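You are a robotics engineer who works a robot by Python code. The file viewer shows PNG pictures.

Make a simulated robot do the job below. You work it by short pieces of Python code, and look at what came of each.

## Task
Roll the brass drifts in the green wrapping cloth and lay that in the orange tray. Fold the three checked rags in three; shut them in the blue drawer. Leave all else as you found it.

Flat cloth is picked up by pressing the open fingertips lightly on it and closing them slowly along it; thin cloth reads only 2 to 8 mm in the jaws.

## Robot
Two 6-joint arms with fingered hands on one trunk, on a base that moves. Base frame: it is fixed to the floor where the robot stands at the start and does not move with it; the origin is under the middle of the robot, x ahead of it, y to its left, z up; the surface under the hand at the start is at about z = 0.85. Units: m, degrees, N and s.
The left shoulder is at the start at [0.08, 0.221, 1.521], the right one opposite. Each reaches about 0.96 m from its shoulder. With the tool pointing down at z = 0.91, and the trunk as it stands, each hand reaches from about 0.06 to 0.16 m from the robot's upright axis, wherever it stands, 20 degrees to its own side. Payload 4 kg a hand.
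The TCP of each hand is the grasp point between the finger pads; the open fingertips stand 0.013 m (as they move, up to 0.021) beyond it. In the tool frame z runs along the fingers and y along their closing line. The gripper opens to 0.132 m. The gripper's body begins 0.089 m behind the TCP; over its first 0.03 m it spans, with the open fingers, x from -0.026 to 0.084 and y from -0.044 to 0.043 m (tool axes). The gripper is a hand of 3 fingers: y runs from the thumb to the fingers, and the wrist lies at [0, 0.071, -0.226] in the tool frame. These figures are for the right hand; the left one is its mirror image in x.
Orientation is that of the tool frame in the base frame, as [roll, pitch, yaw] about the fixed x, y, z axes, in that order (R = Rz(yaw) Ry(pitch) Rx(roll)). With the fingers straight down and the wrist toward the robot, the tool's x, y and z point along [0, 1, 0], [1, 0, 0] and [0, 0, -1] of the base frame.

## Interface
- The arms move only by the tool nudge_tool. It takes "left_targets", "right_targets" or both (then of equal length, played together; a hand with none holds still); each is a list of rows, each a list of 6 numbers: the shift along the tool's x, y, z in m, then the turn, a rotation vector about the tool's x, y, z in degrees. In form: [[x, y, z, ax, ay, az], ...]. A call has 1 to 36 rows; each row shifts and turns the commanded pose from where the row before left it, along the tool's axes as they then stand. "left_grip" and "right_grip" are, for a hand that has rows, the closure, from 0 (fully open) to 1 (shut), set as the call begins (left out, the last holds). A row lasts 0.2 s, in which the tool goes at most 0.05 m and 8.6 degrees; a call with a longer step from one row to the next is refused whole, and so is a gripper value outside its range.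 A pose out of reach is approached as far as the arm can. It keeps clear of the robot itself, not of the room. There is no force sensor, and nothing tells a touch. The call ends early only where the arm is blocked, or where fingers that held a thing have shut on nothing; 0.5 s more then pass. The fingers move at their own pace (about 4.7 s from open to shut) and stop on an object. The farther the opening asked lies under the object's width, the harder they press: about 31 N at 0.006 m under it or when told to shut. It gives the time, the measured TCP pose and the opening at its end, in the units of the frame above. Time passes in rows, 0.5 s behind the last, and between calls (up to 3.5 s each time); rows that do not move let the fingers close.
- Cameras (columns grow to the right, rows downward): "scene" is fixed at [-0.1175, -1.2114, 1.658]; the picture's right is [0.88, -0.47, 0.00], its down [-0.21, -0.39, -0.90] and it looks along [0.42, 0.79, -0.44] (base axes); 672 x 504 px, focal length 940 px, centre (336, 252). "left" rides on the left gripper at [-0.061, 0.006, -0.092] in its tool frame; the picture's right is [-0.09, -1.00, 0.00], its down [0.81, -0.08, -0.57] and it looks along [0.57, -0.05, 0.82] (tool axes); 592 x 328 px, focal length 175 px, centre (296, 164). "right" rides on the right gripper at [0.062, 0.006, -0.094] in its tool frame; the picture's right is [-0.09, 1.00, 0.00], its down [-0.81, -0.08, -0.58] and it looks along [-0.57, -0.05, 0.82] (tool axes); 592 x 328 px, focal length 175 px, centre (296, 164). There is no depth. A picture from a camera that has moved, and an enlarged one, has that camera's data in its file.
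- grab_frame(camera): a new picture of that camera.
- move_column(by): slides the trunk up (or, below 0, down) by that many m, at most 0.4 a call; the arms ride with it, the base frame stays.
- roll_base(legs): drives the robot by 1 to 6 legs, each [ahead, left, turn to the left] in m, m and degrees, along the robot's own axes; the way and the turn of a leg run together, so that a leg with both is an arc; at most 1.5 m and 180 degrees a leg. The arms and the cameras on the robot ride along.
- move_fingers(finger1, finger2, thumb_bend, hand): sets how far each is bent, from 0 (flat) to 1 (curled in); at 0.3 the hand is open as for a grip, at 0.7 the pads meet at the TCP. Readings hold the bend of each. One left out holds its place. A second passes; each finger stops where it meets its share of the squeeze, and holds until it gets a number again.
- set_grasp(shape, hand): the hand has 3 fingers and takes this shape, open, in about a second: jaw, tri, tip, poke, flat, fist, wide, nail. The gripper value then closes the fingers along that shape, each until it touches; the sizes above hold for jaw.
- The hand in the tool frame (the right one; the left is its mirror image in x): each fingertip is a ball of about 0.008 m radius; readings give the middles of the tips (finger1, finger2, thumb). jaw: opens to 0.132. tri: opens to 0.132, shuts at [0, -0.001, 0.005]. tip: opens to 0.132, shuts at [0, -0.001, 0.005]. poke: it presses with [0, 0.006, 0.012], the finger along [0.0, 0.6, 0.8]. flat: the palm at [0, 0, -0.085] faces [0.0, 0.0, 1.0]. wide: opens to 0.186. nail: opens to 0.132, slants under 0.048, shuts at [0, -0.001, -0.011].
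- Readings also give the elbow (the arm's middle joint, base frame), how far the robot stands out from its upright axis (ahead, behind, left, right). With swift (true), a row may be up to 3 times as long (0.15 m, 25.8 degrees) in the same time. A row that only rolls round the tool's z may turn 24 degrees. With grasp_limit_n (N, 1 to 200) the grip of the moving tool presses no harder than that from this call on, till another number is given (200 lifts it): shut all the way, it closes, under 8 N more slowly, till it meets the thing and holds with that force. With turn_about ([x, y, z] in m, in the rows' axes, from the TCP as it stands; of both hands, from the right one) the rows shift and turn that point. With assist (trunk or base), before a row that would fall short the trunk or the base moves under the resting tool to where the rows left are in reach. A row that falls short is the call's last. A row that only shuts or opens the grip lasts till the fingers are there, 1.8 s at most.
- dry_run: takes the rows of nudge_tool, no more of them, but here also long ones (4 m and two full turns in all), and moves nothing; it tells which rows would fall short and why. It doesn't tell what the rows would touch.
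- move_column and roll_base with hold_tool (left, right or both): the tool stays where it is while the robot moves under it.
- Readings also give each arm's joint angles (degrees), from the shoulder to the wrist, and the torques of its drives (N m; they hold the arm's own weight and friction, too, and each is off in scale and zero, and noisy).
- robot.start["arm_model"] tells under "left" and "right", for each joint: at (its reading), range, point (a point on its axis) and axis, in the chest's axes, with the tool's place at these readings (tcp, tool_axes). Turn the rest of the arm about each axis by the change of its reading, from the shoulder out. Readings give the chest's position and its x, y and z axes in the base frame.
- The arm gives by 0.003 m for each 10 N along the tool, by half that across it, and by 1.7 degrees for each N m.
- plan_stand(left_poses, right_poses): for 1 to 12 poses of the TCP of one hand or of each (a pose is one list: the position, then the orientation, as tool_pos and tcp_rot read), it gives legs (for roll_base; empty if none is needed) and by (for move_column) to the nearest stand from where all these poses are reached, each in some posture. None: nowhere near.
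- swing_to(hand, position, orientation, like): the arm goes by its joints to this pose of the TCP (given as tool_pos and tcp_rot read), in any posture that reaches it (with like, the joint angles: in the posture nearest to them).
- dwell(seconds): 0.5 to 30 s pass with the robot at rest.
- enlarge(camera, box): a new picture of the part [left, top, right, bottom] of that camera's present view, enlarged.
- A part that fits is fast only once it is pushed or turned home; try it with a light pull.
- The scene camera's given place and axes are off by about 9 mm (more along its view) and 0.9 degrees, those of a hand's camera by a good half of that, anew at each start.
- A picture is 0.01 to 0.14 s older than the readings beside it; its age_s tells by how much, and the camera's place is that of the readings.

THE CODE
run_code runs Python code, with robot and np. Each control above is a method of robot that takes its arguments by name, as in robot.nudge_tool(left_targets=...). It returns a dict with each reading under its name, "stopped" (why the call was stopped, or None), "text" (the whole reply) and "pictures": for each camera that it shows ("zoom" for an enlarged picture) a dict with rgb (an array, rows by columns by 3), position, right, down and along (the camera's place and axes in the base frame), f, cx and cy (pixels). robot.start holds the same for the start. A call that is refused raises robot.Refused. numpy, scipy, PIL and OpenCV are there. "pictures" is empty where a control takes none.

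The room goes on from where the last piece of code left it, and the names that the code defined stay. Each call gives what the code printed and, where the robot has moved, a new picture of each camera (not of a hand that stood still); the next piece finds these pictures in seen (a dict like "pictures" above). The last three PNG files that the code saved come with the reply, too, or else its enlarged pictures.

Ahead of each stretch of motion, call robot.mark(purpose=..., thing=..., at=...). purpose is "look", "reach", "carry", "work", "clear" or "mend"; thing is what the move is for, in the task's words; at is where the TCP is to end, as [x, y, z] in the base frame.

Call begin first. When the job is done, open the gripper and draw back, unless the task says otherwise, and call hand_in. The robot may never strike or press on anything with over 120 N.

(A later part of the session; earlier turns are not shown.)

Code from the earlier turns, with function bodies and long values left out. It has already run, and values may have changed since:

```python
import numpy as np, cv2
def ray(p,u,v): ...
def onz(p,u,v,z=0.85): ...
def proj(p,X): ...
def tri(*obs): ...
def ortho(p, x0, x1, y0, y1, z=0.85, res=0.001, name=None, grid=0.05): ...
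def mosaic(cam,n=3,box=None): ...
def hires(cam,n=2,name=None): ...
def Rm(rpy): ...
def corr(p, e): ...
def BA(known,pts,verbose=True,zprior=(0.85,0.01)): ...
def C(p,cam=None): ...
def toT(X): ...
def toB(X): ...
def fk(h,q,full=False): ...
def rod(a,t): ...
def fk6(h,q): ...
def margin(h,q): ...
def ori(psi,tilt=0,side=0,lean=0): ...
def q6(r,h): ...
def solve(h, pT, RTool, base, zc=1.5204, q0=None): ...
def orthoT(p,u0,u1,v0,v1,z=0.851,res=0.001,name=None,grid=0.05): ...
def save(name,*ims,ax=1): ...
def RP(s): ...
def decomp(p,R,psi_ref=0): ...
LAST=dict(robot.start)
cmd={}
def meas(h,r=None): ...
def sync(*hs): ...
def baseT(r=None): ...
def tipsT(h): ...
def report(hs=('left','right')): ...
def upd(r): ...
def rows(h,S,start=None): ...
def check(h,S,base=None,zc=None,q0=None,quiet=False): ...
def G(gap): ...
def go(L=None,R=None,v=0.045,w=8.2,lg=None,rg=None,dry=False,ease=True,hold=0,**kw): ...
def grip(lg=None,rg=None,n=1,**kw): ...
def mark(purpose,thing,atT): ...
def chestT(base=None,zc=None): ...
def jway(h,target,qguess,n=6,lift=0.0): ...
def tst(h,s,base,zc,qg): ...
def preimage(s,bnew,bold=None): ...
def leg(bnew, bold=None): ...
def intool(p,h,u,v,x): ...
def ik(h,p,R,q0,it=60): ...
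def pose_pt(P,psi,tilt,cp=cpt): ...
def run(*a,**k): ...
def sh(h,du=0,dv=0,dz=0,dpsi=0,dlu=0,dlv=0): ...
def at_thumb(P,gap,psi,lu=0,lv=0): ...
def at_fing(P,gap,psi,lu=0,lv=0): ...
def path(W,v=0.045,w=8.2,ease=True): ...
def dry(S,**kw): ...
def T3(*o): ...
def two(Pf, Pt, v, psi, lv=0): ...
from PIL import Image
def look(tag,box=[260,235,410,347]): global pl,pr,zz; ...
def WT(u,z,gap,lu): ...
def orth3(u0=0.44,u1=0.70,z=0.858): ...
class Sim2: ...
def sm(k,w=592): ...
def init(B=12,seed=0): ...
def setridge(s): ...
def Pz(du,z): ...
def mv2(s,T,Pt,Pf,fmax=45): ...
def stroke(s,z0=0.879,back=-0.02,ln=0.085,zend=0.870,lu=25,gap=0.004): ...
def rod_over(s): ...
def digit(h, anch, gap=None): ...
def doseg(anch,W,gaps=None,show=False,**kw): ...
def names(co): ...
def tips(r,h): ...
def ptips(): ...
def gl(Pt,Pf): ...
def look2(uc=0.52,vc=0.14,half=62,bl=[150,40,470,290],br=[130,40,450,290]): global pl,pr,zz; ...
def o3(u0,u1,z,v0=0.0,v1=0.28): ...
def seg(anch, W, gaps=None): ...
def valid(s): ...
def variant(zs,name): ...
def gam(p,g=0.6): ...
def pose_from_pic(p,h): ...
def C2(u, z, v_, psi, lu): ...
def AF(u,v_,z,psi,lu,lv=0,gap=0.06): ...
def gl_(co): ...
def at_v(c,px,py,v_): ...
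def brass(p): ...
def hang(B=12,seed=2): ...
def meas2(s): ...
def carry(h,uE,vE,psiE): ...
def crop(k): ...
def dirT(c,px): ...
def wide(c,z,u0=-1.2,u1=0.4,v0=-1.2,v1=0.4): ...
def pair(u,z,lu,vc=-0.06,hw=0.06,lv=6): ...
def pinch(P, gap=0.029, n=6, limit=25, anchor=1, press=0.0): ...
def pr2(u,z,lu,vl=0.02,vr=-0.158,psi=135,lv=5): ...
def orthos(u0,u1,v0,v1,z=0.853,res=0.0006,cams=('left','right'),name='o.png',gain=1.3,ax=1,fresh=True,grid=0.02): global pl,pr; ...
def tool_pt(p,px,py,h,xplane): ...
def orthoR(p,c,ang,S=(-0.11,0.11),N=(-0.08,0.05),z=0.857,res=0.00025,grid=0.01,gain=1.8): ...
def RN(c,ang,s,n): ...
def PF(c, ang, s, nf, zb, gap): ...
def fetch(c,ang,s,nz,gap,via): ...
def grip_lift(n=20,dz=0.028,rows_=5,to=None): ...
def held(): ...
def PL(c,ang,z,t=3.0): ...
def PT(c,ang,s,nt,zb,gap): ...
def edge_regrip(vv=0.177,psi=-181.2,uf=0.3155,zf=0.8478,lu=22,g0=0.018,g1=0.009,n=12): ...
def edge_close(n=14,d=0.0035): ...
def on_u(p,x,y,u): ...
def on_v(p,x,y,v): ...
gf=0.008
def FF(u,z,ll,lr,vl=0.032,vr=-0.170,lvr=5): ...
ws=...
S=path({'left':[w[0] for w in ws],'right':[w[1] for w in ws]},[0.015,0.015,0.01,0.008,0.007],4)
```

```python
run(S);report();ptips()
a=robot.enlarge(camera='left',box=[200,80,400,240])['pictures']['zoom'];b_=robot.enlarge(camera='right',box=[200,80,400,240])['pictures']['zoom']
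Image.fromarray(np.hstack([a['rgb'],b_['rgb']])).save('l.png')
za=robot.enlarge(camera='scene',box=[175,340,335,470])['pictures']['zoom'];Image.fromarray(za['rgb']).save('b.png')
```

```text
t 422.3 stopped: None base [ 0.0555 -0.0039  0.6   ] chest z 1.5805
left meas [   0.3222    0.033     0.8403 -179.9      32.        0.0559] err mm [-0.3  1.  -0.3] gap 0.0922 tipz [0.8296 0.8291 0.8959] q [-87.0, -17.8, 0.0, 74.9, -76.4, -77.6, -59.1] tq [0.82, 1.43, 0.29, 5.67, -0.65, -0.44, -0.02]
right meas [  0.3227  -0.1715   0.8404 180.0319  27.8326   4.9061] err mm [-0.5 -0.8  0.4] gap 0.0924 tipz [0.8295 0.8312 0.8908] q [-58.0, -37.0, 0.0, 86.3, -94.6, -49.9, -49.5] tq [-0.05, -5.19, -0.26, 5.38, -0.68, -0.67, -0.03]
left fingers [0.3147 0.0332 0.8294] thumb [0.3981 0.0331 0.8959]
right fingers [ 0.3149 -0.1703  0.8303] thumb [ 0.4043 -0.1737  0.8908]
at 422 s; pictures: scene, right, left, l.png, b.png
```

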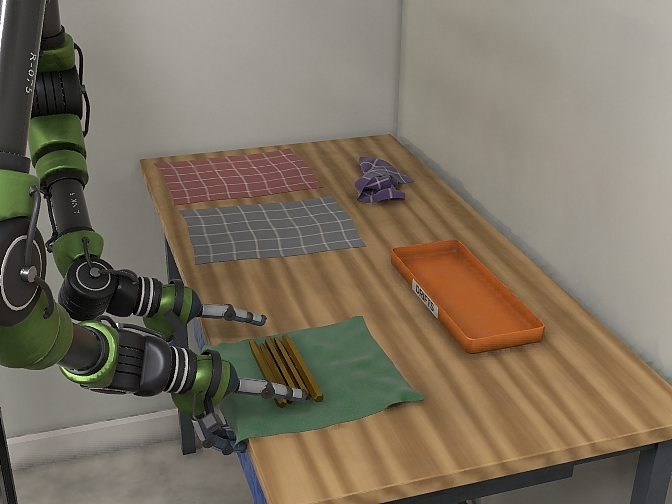

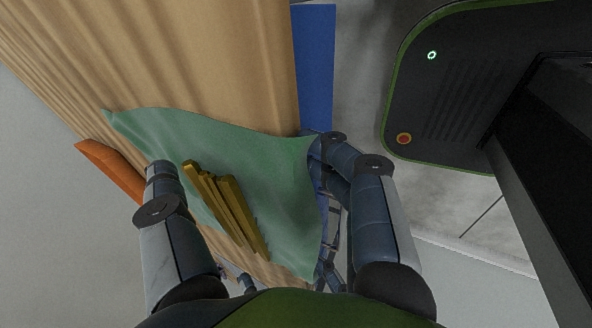

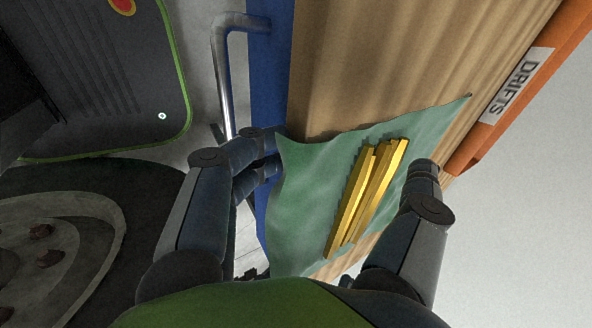

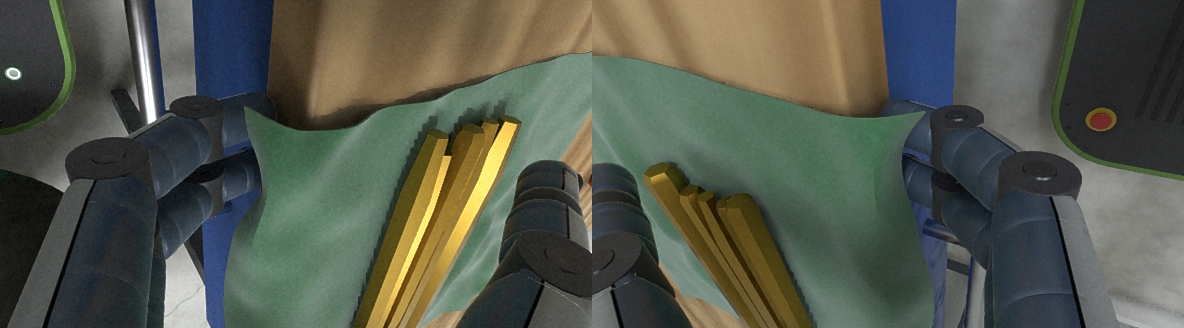

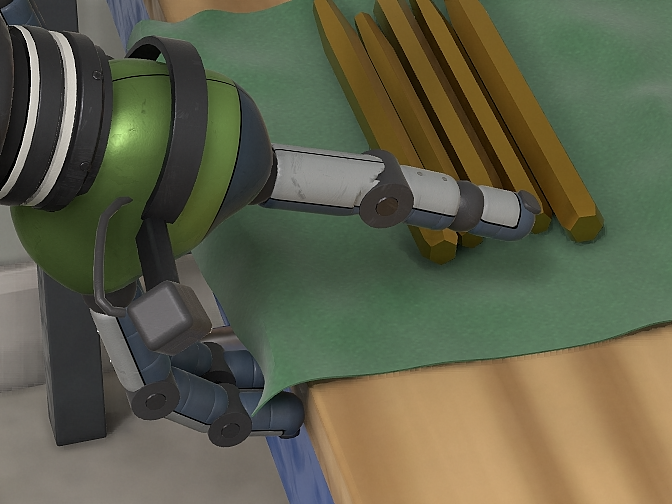

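```python
ws=[FF(0.3150,0.850,30,28),FF(0.3160,0.8585,28,28)]
go([w[0] for w in ws],[w[1] for w in ws],v=0.008,w=4)
a=robot.enlarge(camera='left',box=[200,80,400,240])['pictures']['zoom'];b_=robot.enlarge(camera='right',box=[200,80,400,240])['pictures']['zoom']
Image.fromarray(np.hstack([a['rgb'],b_['rgb']])).save('l.png')
za=robot.enlarge(camera='scene',box=[175,340,335,470])['pictures']['zoom'];Image.fromarray(za['rgb']).save('b.png')
ptips()
```

```text
left fingers [0.3164 0.0327 0.8579] thumb [0.4044 0.0324 0.9182]
right fingers [ 0.3152 -0.1699  0.8583] thumb [ 0.4046 -0.1731  0.9194]
at 424 s; pictures: scene, right, left, l.png, b.png
```

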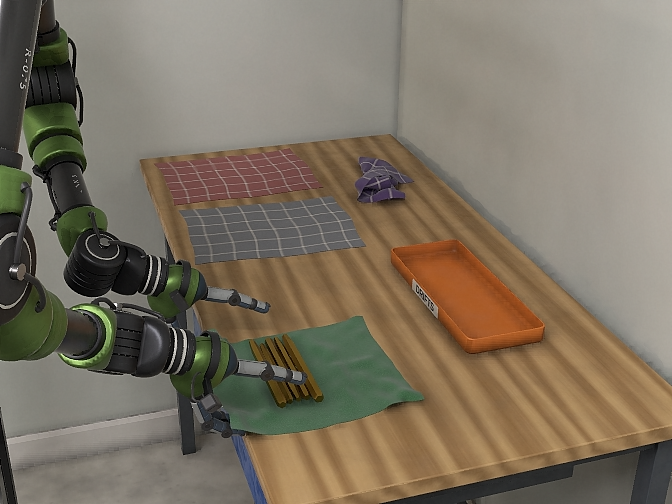

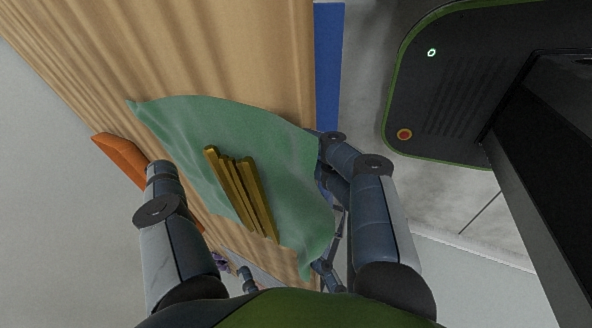

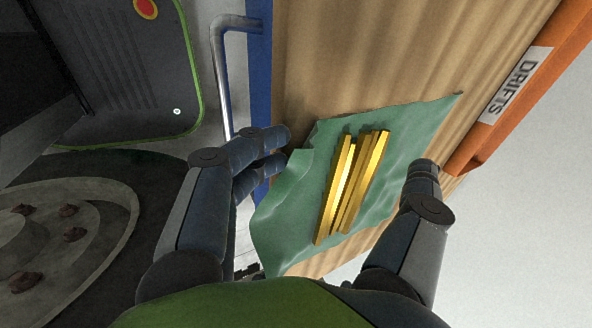

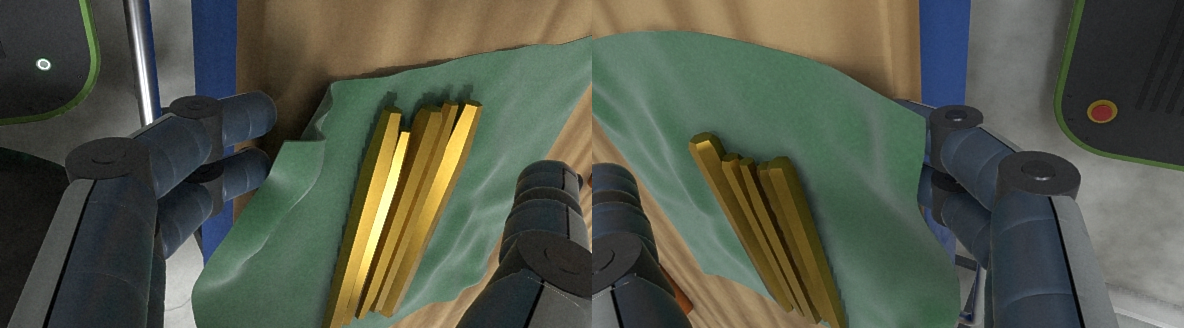

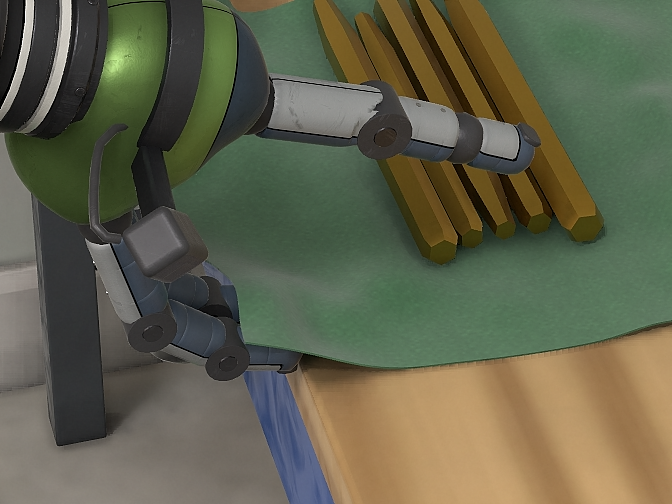

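```python
upd(robot.move_fingers(thumb_bend=0.70,hand='right'))
print(LAST['right_bend'],LAST['right_fingertips'])
upd(robot.dwell(seconds=1.2))
print(LAST['right_bend'],LAST['right_fingertips'],LAST['right_finger_gap'])
pl=hires('left',2,'l.png');pr=hires('right',2,'r.png')
orthos(0.27,0.42,-0.13,0.09,z=0.853,res=0.0003,fresh=False,grid=0.01)
```

```text
[0.68, 0.68, 0.69] [[0.0122, 0.0116, 0.0065], [-0.0131, 0.0121, 0.0053], [-0.0001, -0.0171, 0.0078]]
[0.68, 0.68, 0.7] [[0.0122, 0.0116, 0.0065], [-0.0131, 0.0121, 0.0053], [-0.0007, -0.0085, 0.0036]] 0.0088
at 426 s; pictures: scene, right, l.png, r.png, o.png
```

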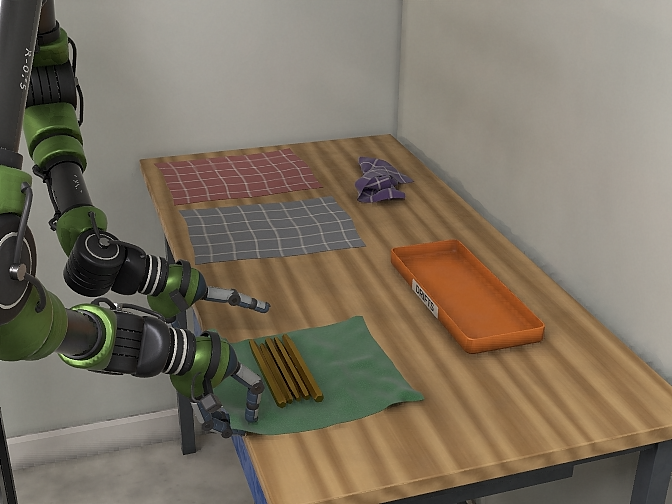

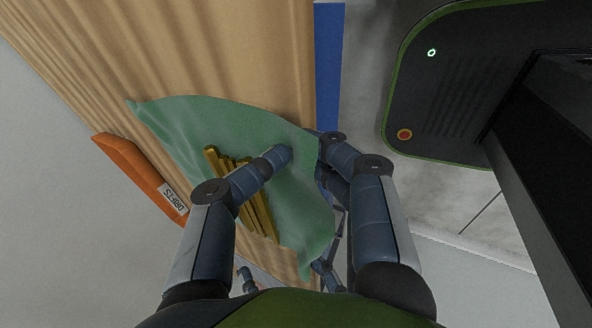

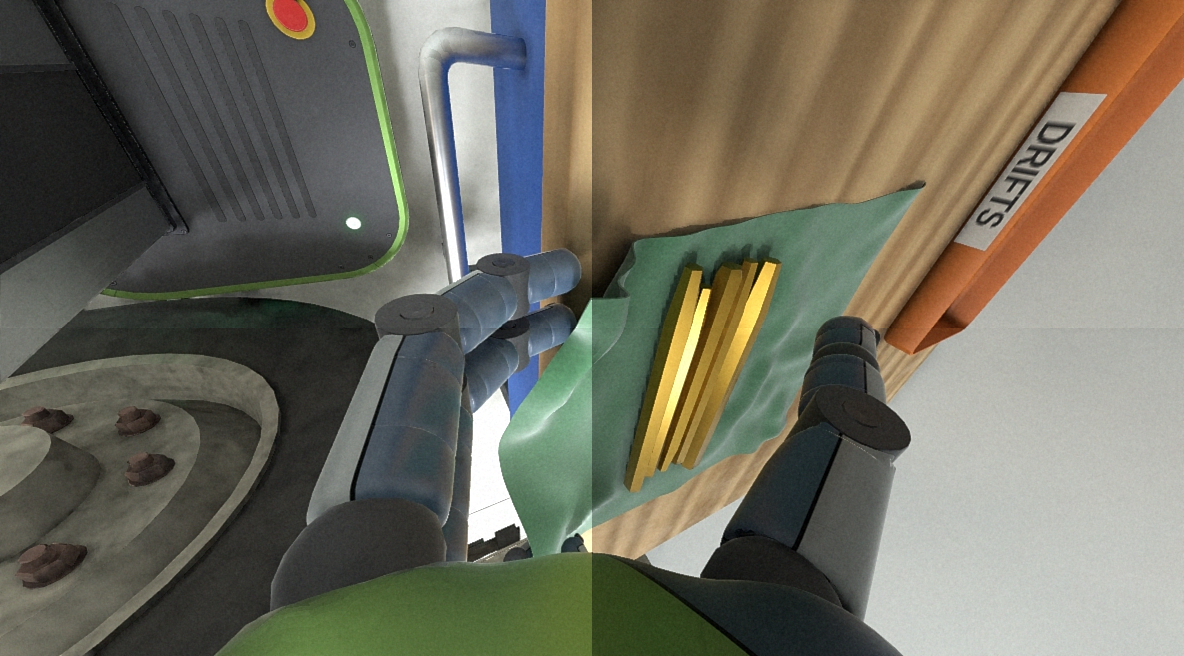

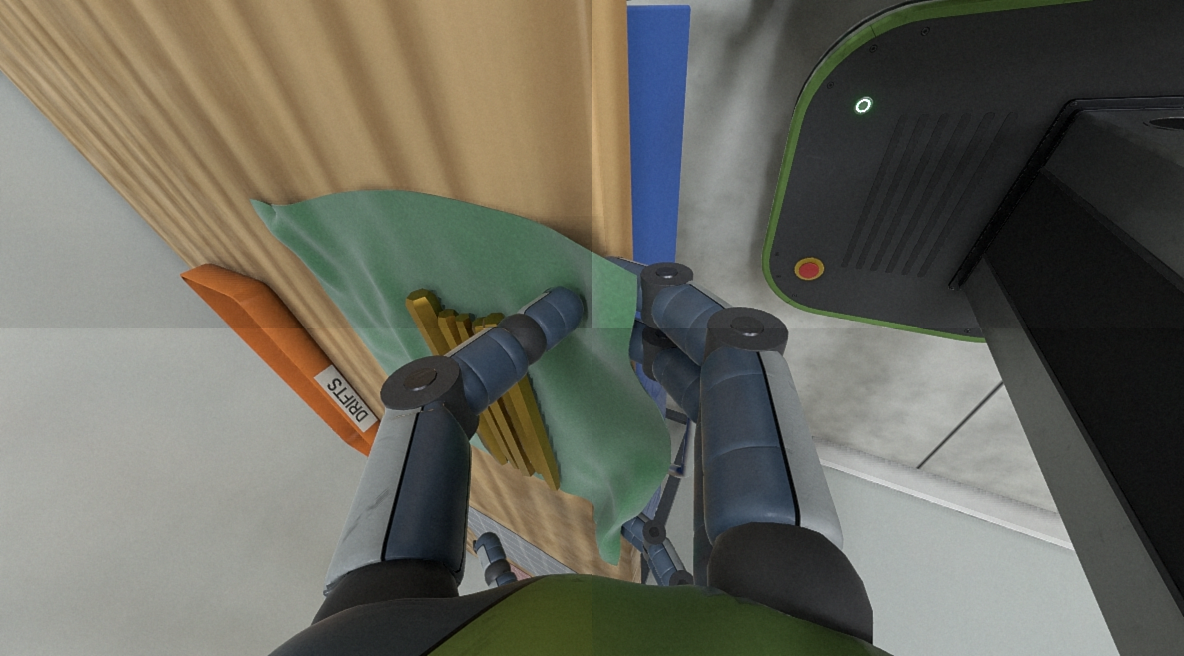

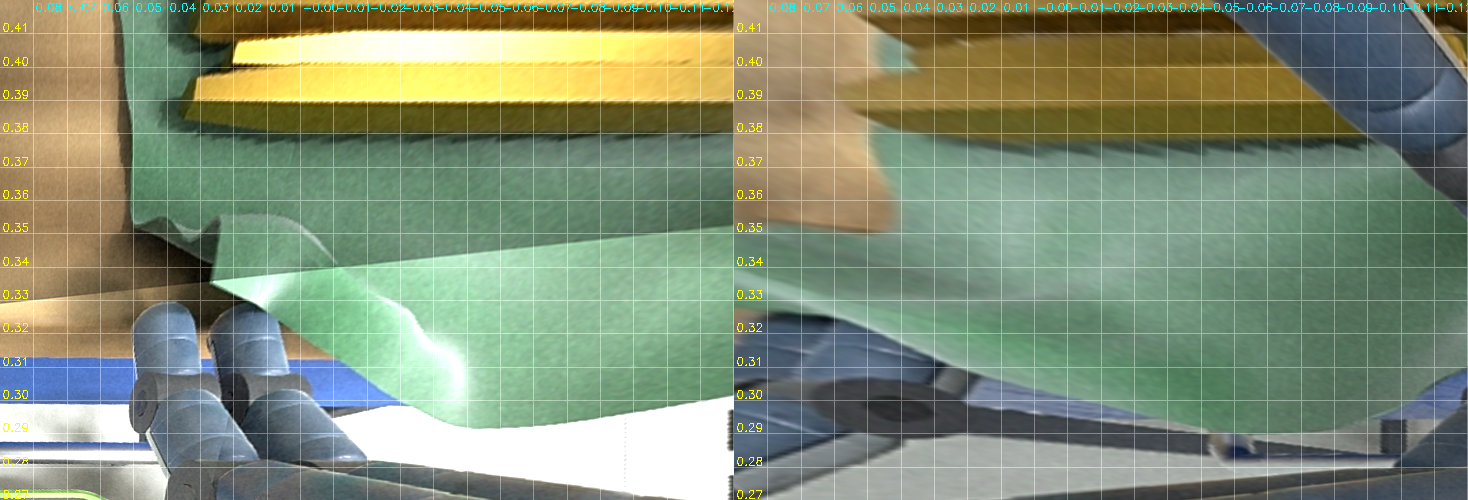

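```python
PLc,PRc=C(pl,'left'),C(pr,'right')
print('corner',T3((PLc,592,298),(PRc,617,563)))
print('kink',T3((PLc,628,296),(PRc,600,552)))
print('bulge',T3((PLc,499,452),(PRc,670,440)))
a=robot.enlarge(camera='left',box=[235,100,345,250])['pictures']['zoom'];b_=robot.enlarge(camera='right',box=[275,190,365,290])['pictures']['zoom']
Image.fromarray(np.hstack([a['rgb'],b_['rgb']])).save('l.png')
za=robot.enlarge(camera='scene',box=[175,300,295,400])['pictures']['zoom'];Image.fromarray(za['rgb']).save('b.png')
```

```text
corner (array([0.3164, 0.0472, 0.8826]), [0.0013, 0.0013])
kink (array([0.3302, 0.0453, 0.8822]), [0.0012, 0.0012])
bulge (array([ 0.294 , -0.0686,  0.8417]), [0.0, 0.0])
at 426 s; pictures: l.png, b.png
```

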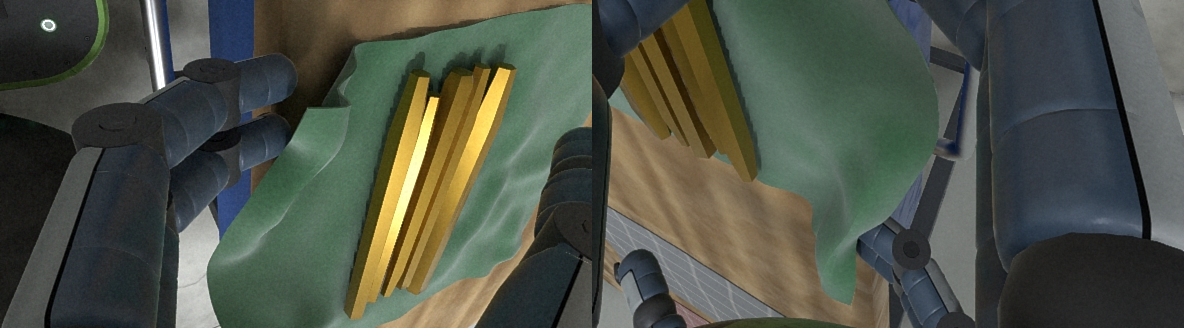

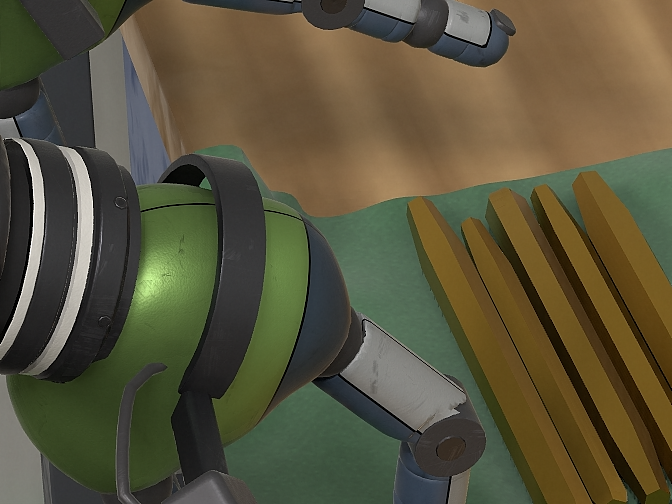

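```python
go(L=[AF(0.322,0.031,0.862,-180,28,0,gf),AF(0.327,0.031,0.867,-180,28,0,gf)],v=0.005)
upd(robot.move_fingers(thumb_bend=0.70,hand='left'))
print(LAST['left_bend'],LAST['left_fingertips'])
a=robot.enlarge(camera='left',box=[235,100,345,250])['pictures']['zoom'];b_=robot.enlarge(camera='right',box=[275,190,365,290])['pictures']['zoom']
Image.fromarray(np.hstack([a['rgb'],b_['rgb']])).save('l.png')
```

```text
[0.68, 0.68, 0.32] [[-0.0125, 0.0122, 0.005], [0.012, 0.0121, 0.0056], [0.0, -0.0562, 0.0099]]
at 429 s; pictures: scene, left, l.png
```

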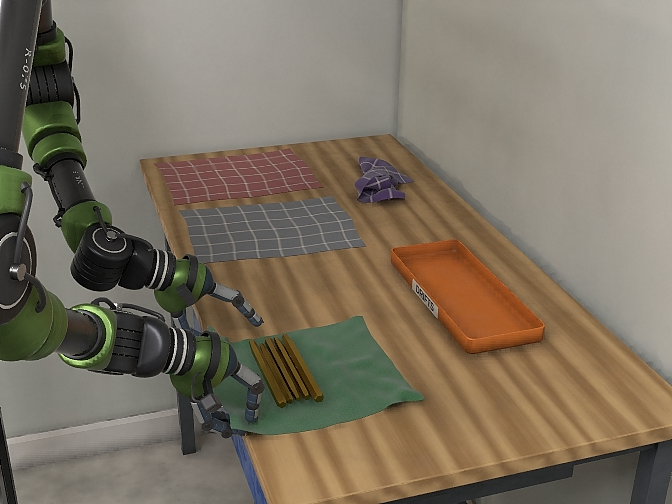

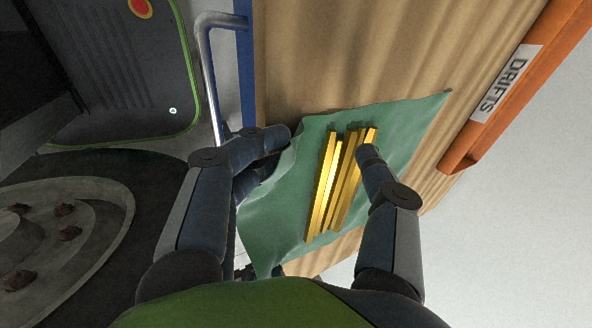

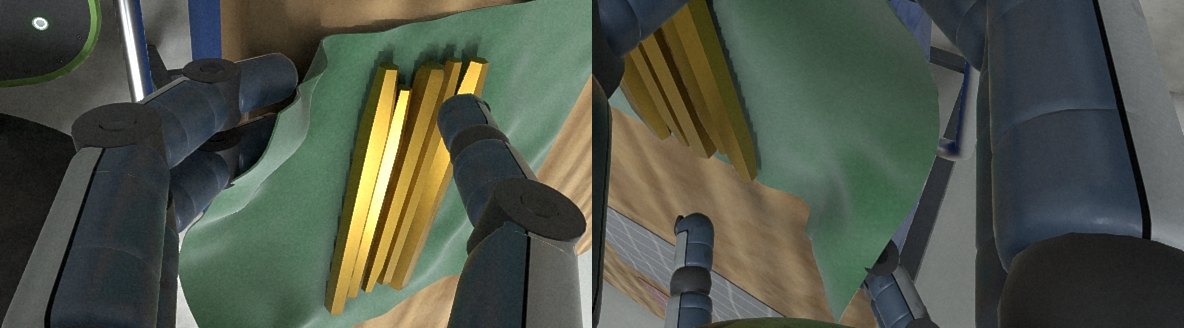

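```python
run({h:np.array([cmd[h]]*3) for h in cmd})
print(LAST['left_bend'],LAST['left_fingertips'])
run({h:np.array([cmd[h]]*3) for h in cmd},lg=1.0,rg=1.0,grasp_limit_n=25)
report();ptips()
a=robot.enlarge(camera='left',box=[200,80,400,240])['pictures']['zoom'];b_=robot.enlarge(camera='right',box=[200,80,400,240])['pictures']['zoom']
Image.fromarray(np.hstack([a['rgb'],b_['rgb']])).save('l.png')
za=robot.enlarge(camera='scene',box=[175,320,335,450])['pictures']['zoom'];Image.fromarray(za['rgb']).save('b.png')
```

```text
[0.68, 0.68, 0.7] [[-0.0125, 0.0122, 0.005], [0.012, 0.0121, 0.0056], [-0.0004, -0.0148, 0.0066]]
t 431.6 stopped: None base [ 0.0555 -0.0039  0.6   ] chest z 1.5805
left meas [   0.3355    0.0316    0.8763 -179.9497   27.8997    0.2326] err mm [ 0.2  0.6 -0.7] gap 0.0 tipz [0.8696 0.8686 0.8733] q [-79.7, -21.7, 0.0, 87.4, -73.4, -71.9, -70.5] tq [0.9, 0.17, 0.25, 6.54, -0.62, -0.39, -0.1]
right meas [  0.3237  -0.171    0.8689 180.1275  27.9241   4.9542] err mm [-0.6 -0.3  0.4] gap 0.0 tipz [0.8602 0.8628 0.8666] q [-57.7, -40.0, 0.0, 93.4, -91.4, -49.4, -54.8] tq [1.19, -6.18, -0.66, 4.6, -0.59, -0.48, 0.1]
left fingers [0.3336 0.0318 0.8691] thumb [0.3392 0.0314 0.8733]
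right fingers [ 0.3224 -0.1704  0.8615] thumb [ 0.3292 -0.1708  0.8666]
at 432 s; pictures: scene, right, left, l.png, b.png
```

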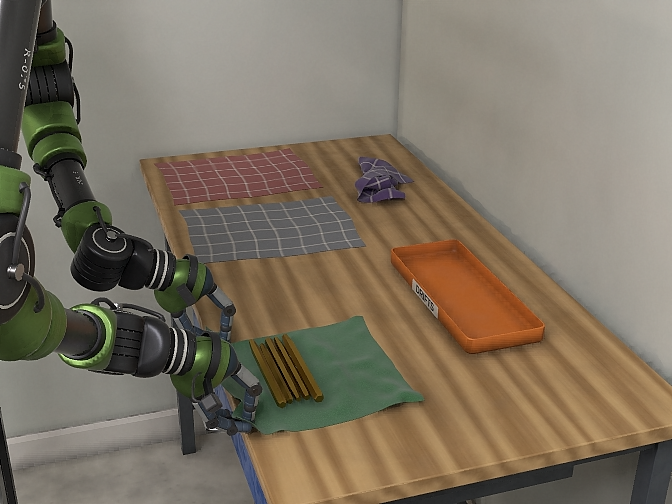

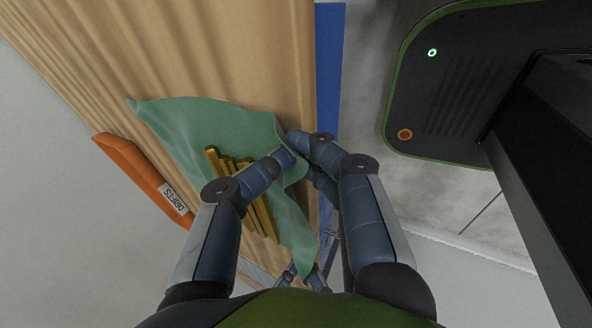

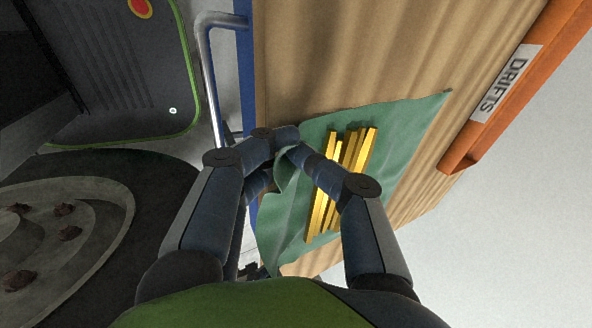

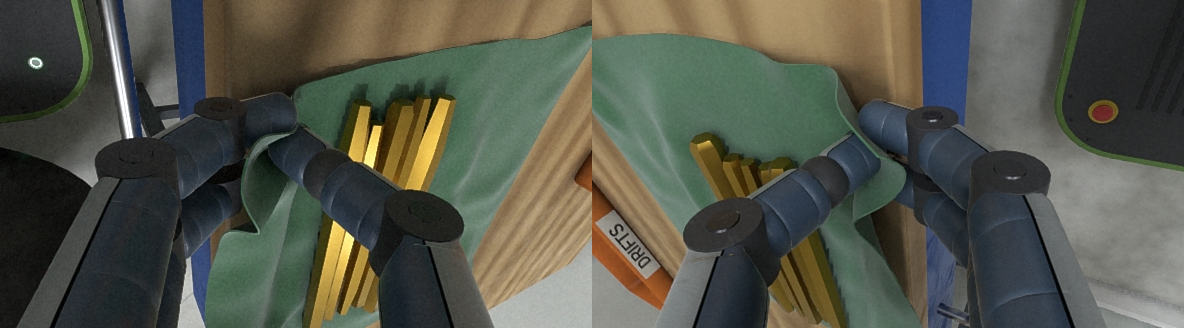

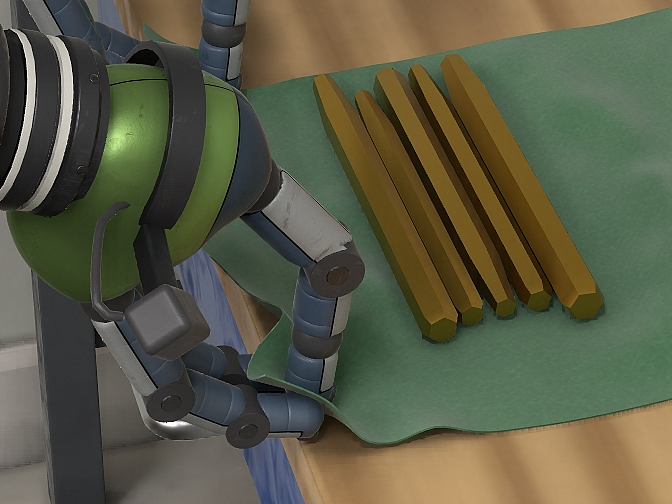

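```python
def CM(u,z,v_,psi,lu,lv=0):
    s=np.array([0,0,0,psi,lu,lv],float);s[:3]=np.array([u,v_,z])-RP(s)@np.array([0,0,0.005]);return s
pts=[(0.340,0.890,20),(0.358,0.906,5),(0.385,0.911,-14),(0.410,0.902,-34),(0.426,0.887,-48)]
vl=np.linspace(0.033,0.041,5);vr=np.linspace(-0.170,-0.165,5)
Lw=[CM(u,z,v_,-180,lu,0) for (u,z,lu),v_ in zip(pts,vl)]
Rw=[CM(u-(0.006 if i==0 else 0.002 if i==1 else 0),z-(0.003 if i==0 else 0),v_,180,lu,lv) for i,((u,z,lu),v_,lv) in enumerate(zip(pts,vr,[3,0,-2,-2,-2]))]
S=path({'left':Lw,'right':Rw},0.012,7)
if dry(S):
    mark('work','roll the brass drifts in the green wrapping cloth',[0.43,-0.06,0.89])
    run(S);report();ptips()
    pl=hires('left',2);pr=hires('right',2)
    Image.fromarray(np.hstack([pl['rgb'][60:600,300:900],pr['rgb'][60:600,284:884]])).save('l.png')
    za=robot.enlarge(camera='scene',box=[215,310,395,445])['pictures']['zoom'];Image.fromarray(za['rgb']).save('b.png')
```

```text
left n 14 margins [27, 30, 36, 41, 43, 43, 43, 35, 29, 24, 21, 18, 15, 14] qend [ -24.   16.   57.    3.  -81. -158.] max dq [ 7.  6. 11. 10.  4. 12.] elbow/wrist max u,v [0.26 0.33 0.55 0.04]
right n 14 margins [25, 24, 25, 26, 29, 24, 16, 11, 7, 5, 3, 2, 1, 1] qend [  -9.    9.   66.   -1.  -83. -171.] max dq [12.  6. 11. 20. 11. 24.] elbow/wrist max u,v [ 0.24 -0.21  0.55 -0.16]
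every row is in reach
t 435.1 stopped: None base [ 0.0555 -0.0039  0.6   ] chest z 1.5806
left meas [   0.4304    0.0412    0.891  -180.3895  -48.2002    0.1019] err mm [0.7 0.2 0.7] gap 0.0 tipz [0.8908 0.8911 0.8867] q [-23.6, 15.6, 0.0, 57.7, 3.4, -80.7, -157.9] tq [1.91, 12.31, 0.04, 7.0, -0.75, -0.41, -0.35]
right meas [  0.4304  -0.1643   0.8922 180.4632 -48.1797  -1.7437] err mm [0.6 0.5 1.9] gap 0.0 tipz [0.8919 0.8925 0.8863] q [-8.3, 9.1, 0.0, 66.9, -0.1, -84.1, -172.2] tq [1.98, 14.93, -0.71, 7.12, -1.03, -0.5, -0.28]
left fingers [0.4236 0.0414 0.891 ] thumb [0.4284 0.041  0.8867]
right fingers [ 0.4241 -0.1645  0.8922] thumb [ 0.4295 -0.1646  0.8863]
at 435 s; pictures: scene, right, left, l.png, b.png
```

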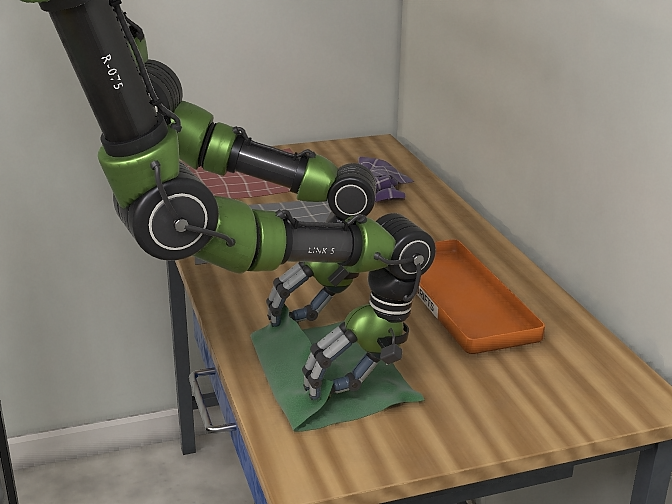

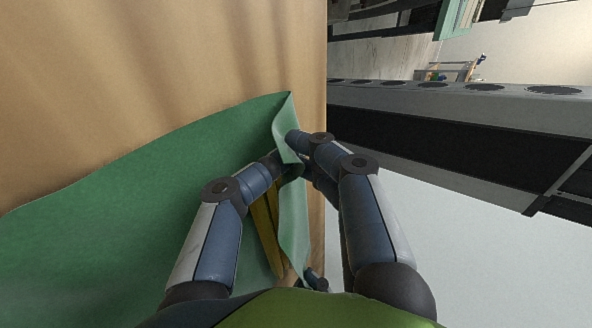

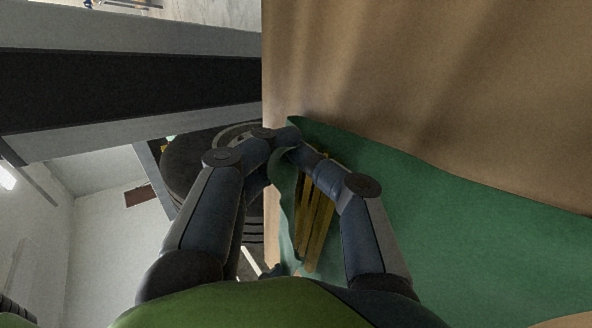

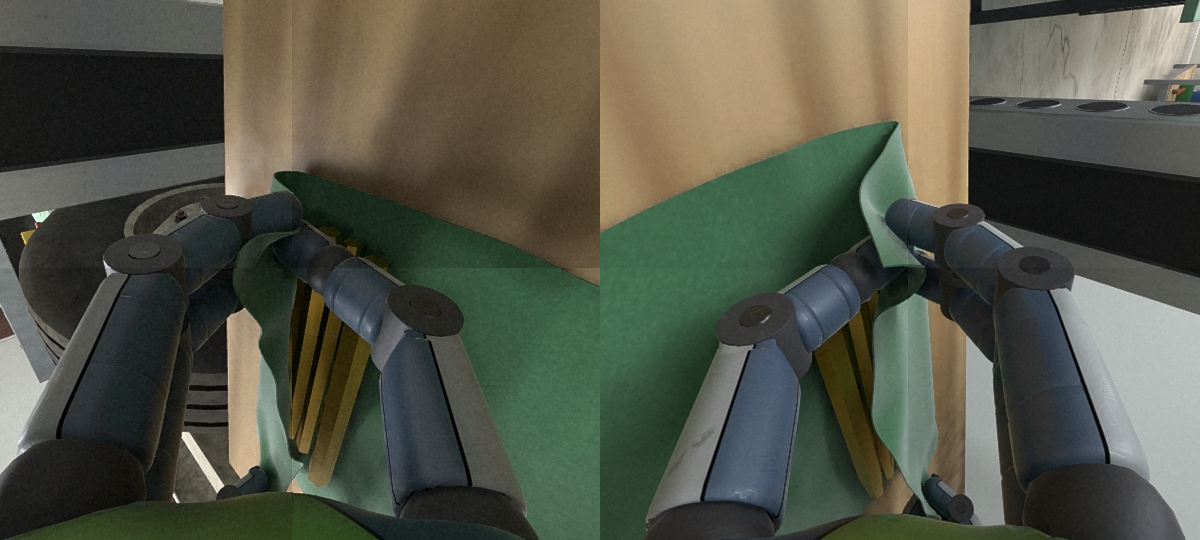

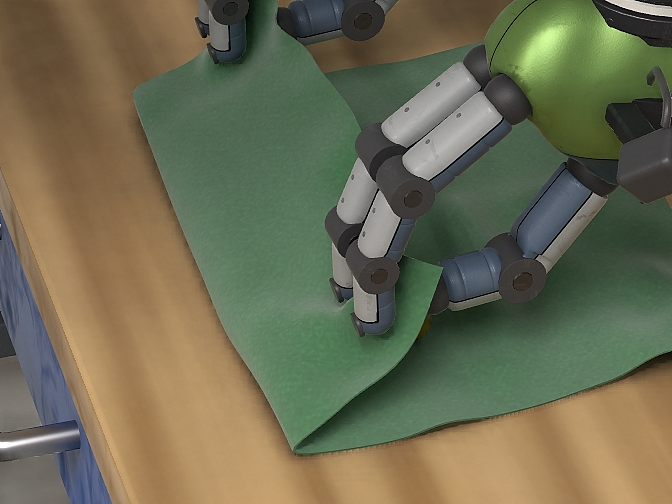

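```python
zb=C(za,'scene');PLc,PRc=C(pl,'left'),C(pr,'right')
for p in [(297,450),(225,335),(170,190),(135,95)]: print('fold',p,toT(onz(zb,*p,0.856)).round(3))
print('R corner',T3((zb,442,267),(PRc,884-600+284,266+60)))
print('fold R',T3((zb,297,450),(PRc,897-600+284,122+60)),'fold L',T3((zb,135,92),(PLc,280+300,172+60)))
print('mid edge',T3((PLc,294+300,400+60),(PRc,873-600+284,400+60)))
print('B ends',toT(onz(PLc,322+300,480+60,0.858)).round(3),toT(onz(PRc,875-600+284,492+60,0.858)).round(3))
```

```text
fold (297, 450) [ 0.386 -0.203  0.856]
fold (225, 335) [ 0.38  -0.125  0.856]
fold (170, 190) [ 0.384 -0.02   0.856]
fold (135, 95) [0.388 0.057 0.856]
R corner (array([ 0.4509, -0.1767,  0.9074]), [0.0001, 0.0001])
fold R (array([ 0.3868, -0.1997,  0.8541]), [0.0006, 0.0006]) fold L (array([0.3879, 0.0518, 0.8599]), [0.0009, 0.0009])
mid edge (array([ 0.4347, -0.0673,  0.871 ]), [0.0052, 0.0052])
B ends [ 0.453 -0.149  0.858] [0.447 0.037 0.858]
at 435 s; pictures: none, as the robot has not moved
```

```python
def TH(u,z,lu,g_,vl,vr,lvr=-1): return at_thumb(np.array([u,vl,z]),g_,-180,lu,0),at_thumb(np.array([u,vr,z]),g_,180,lu,lvr)
seq=[(0.434,0.884,-47,0.0056),(0.438,0.882,-45,0.0112),(0.444,0.881,-41,0.0168),(0.453,0.881,-35,0.0224),(0.465,0.881,-28,0.028),(0.478,0.881,-20,0.029),(0.491,0.880,-12,0.029),(0.504,0.880,-5,0.029),(0.517,0.881,-1,0.029),(0.535,0.884,0,0.029),(0.553,0.888,0,0.029),(0.562,0.890,0,0.029)]
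vls=np.r_[[0.041]*8,0.040,0.038,0.036,0.035];vrs=np.r_[[-0.165]*8,-0.164,-0.160,-0.155,-0.152]
ws=[TH(u,z,lu,g_,a,b_) for (u,z,lu,g_),a,b_ in zip(seq,vls,vrs)]
S={'left':np.array([w[0] for w in ws]),'right':np.array([w[1] for w in ws])}
print([np.round(np.linalg.norm(r[3:]),1) for r in rows('right',S['right'])])
if dry(S):
    mark('clear','green wrapping cloth',ws[-1][0])
    run(S,lg=G(0.029),rg=G(0.029));report();ptips()
    orthos(0.32,0.62,-0.23,0.10,z=0.856,res=0.0005)
    za=robot.enlarge(camera='scene',box=[235,305,435,455])['pictures']['zoom'];Image.fromarray(za['rgb']).save('b.png')
```

```text
[np.float64(1.4), np.float64(2.0), np.float64(4.0), np.float64(6.0), np.float64(7.0), np.float64(8.0), np.float64(8.0), np.float64(7.0), np.float64(4.0), np.float64(1.0), np.float64(0.0), np.float64(0.0)]
left n 12 margins [15, 15, 16, 18, 20, 23, 27, 31, 34, 34, 32, 31] qend [ -29.    1.   81.  -24.  -49. -141.] max dq [2. 3. 6. 6. 7. 5.] elbow/wrist max u,v [0.26 0.21 0.55 0.04]
right n 12 margins [0, 1, 1, 2, 2, 4, 6, 8, 10, 11, 11, 11] qend [ -12.   -5.   87.  -13.  -44. -161.] max dq [1. 3. 5. 3. 8. 3.] elbow/wrist max u,v [ 0.23 -0.21  0.55 -0.15]
every row is in reach
t 438.1 stopped: None base [ 0.0555 -0.0039  0.6   ] chest z 1.5805
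left meas [   0.5388    0.0365    0.8933 -179.9999   -0.1       0.1   ] err mm [ 0.3  1.5 -0.7] gap 0.0301 tipz [0.888 0.888 0.889] q [-29.1, 1.8, 0.0, 79.8, -24.5, -48.1, -140.3] tq [0.95, 10.34, 0.08, 8.03, -0.22, 0.56, 0.01]
right meas [  0.5378  -0.1517   0.8948 180.1974  -0.2965  -1.001 ] err mm [-0.7  0.2  0.8] gap 0.0301 tipz [0.8902 0.89   0.8908] q [-12.1, -4.9, 0.0, 87.4, -12.4, -44.2, -162.2] tq [-0.09, 11.2, -0.15, 7.48, 0.05, 0.57, 0.03]
left fingers [0.5152 0.0362 0.888 ] thumb [0.5626 0.0363 0.889 ]
right fingers [ 0.5144 -0.1522  0.8901] thumb [ 0.5609 -0.1522  0.8908]
at 438 s; pictures: scene, right, left, o.png, b.png
```

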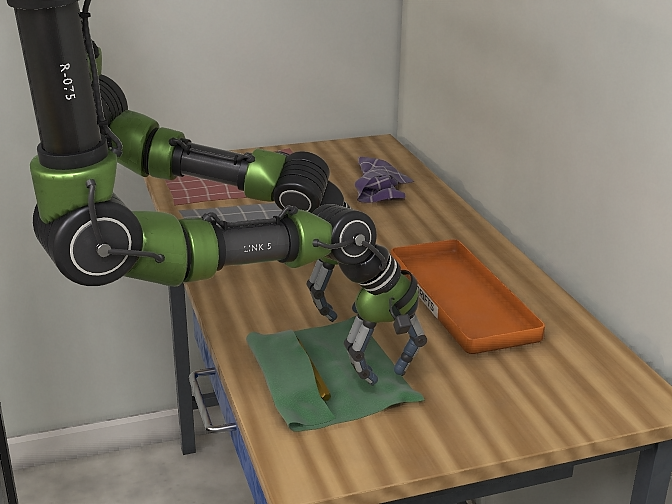

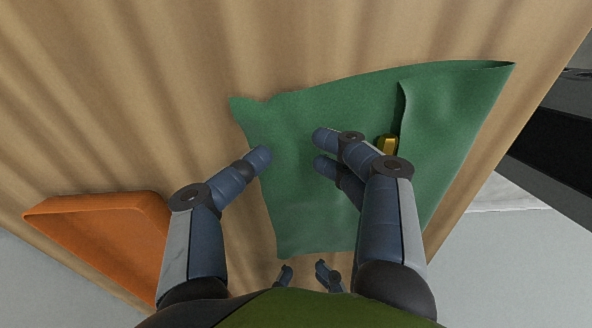

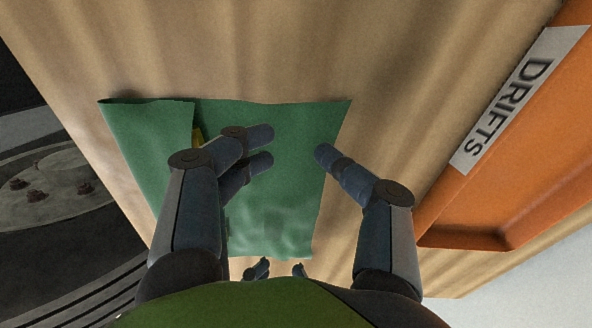

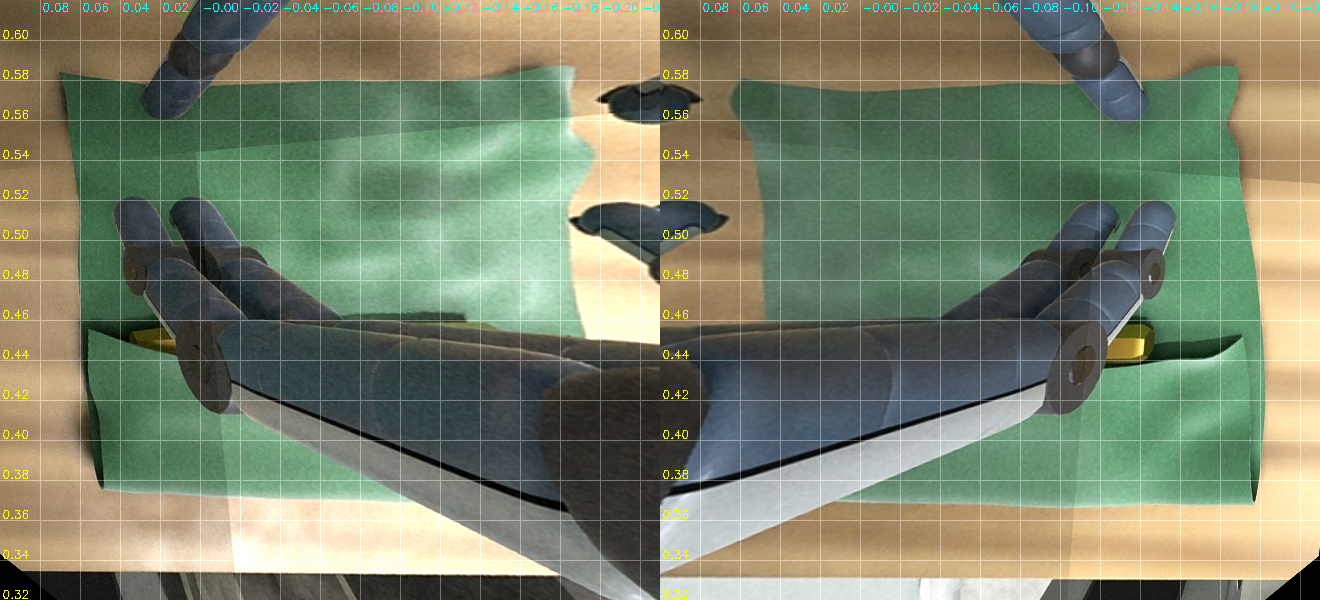

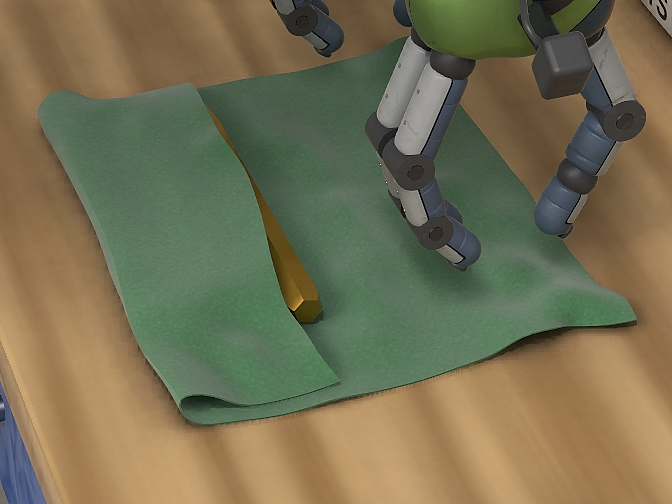

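```python
Lw=[[0.550,0.036,0.874,-180,0,0],[0.550,0.036,0.862,-180,0,0]]
Rw=[[0.551,-0.152,0.875,180,0,0],[0.551,-0.152,0.862,180,0,0]]
mark('reach','green wrapping cloth',Lw[-1])
go(Lw,Rw,v=[0.012,0.006])
pinch(['left','right'],n=7)
report();ptips()
mark('work','roll the brass drifts in the green wrapping cloth',[0.39,-0.06,0.885])
go([CM(0.530,0.880,0.036,-180,3),CM(0.515,0.902,0.036,-180,7)],[CM(0.531,0.880,-0.153,180,3),CM(0.516,0.902,-0.155,180,7)],v=0.011)
report()
pl=hires('left',2);pr=hires('right',2)
Image.fromarray(np.hstack([pl['rgb'][60:600,300:900],pr['rgb'][60:600,284:884]])).save('l.png')
za=robot.enlarge(camera='scene',box=[235,305,435,455])['pictures']['zoom'];Image.fromarray(za['rgb']).save('b.png')
```

```text
t 441.7 stopped: None base [ 0.0555 -0.0039  0.6   ] chest z 1.5806
left meas [   0.5394    0.0368    0.8656 -180.1       0.1      -0.0002] err mm [1.4 0.8 3.6] gap 0.0 tipz [0.8598 0.8596 0.8599] q [-29.0, 3.4, 0.0, 72.9, -26.7, -43.1, -137.3] tq [1.01, 6.68, 0.27, 4.49, -0.15, 0.4, -0.03]
right meas [  0.5397  -0.1516   0.8654 180.2      0.1      0.0003] err mm [0.7 0.4 3.4] gap 0.0 tipz [0.8595 0.8605 0.8621] q [-11.4, -3.3, 0.0, 80.5, -12.1, -38.2, -161.6] tq [1.21, 7.21, 0.78, 4.04, -0.1, 0.05, 0.16]
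left fingers [0.5322 0.0367 0.8597] thumb [0.549  0.0366 0.8599]
right fingers [ 0.5347 -0.1518  0.86  ] thumb [ 0.5495 -0.1513  0.8621]
t 443.5 stopped: None base [ 0.0555 -0.0039  0.6   ] chest z 1.5805
left meas [   0.5164    0.0353    0.9072 -179.9814    7.1      -0.2985] err mm [ 2.  -0.7  0.2] gap 0.0 tipz [0.902  0.9019 0.9052] q [-33.1, -5.0, 0.0, 87.7, -33.4, -45.6, -131.4] tq [2.93, 6.57, 0.4, 7.08, -0.99, -0.28, -0.47]
right meas [  0.5161  -0.1535   0.9077 180.2878   6.9989   0.2357] err mm [0.7 1.5 0.7] gap 0.0 tipz [0.9017 0.9021 0.9059] q [-12.9, -12.4, 0.0, 94.8, -15.7, -37.1, -158.3] tq [2.51, 5.78, 0.39, 6.38, -1.3, 0.14, -0.41]
at 443 s; pictures: scene, right, left, l.png, b.png
```

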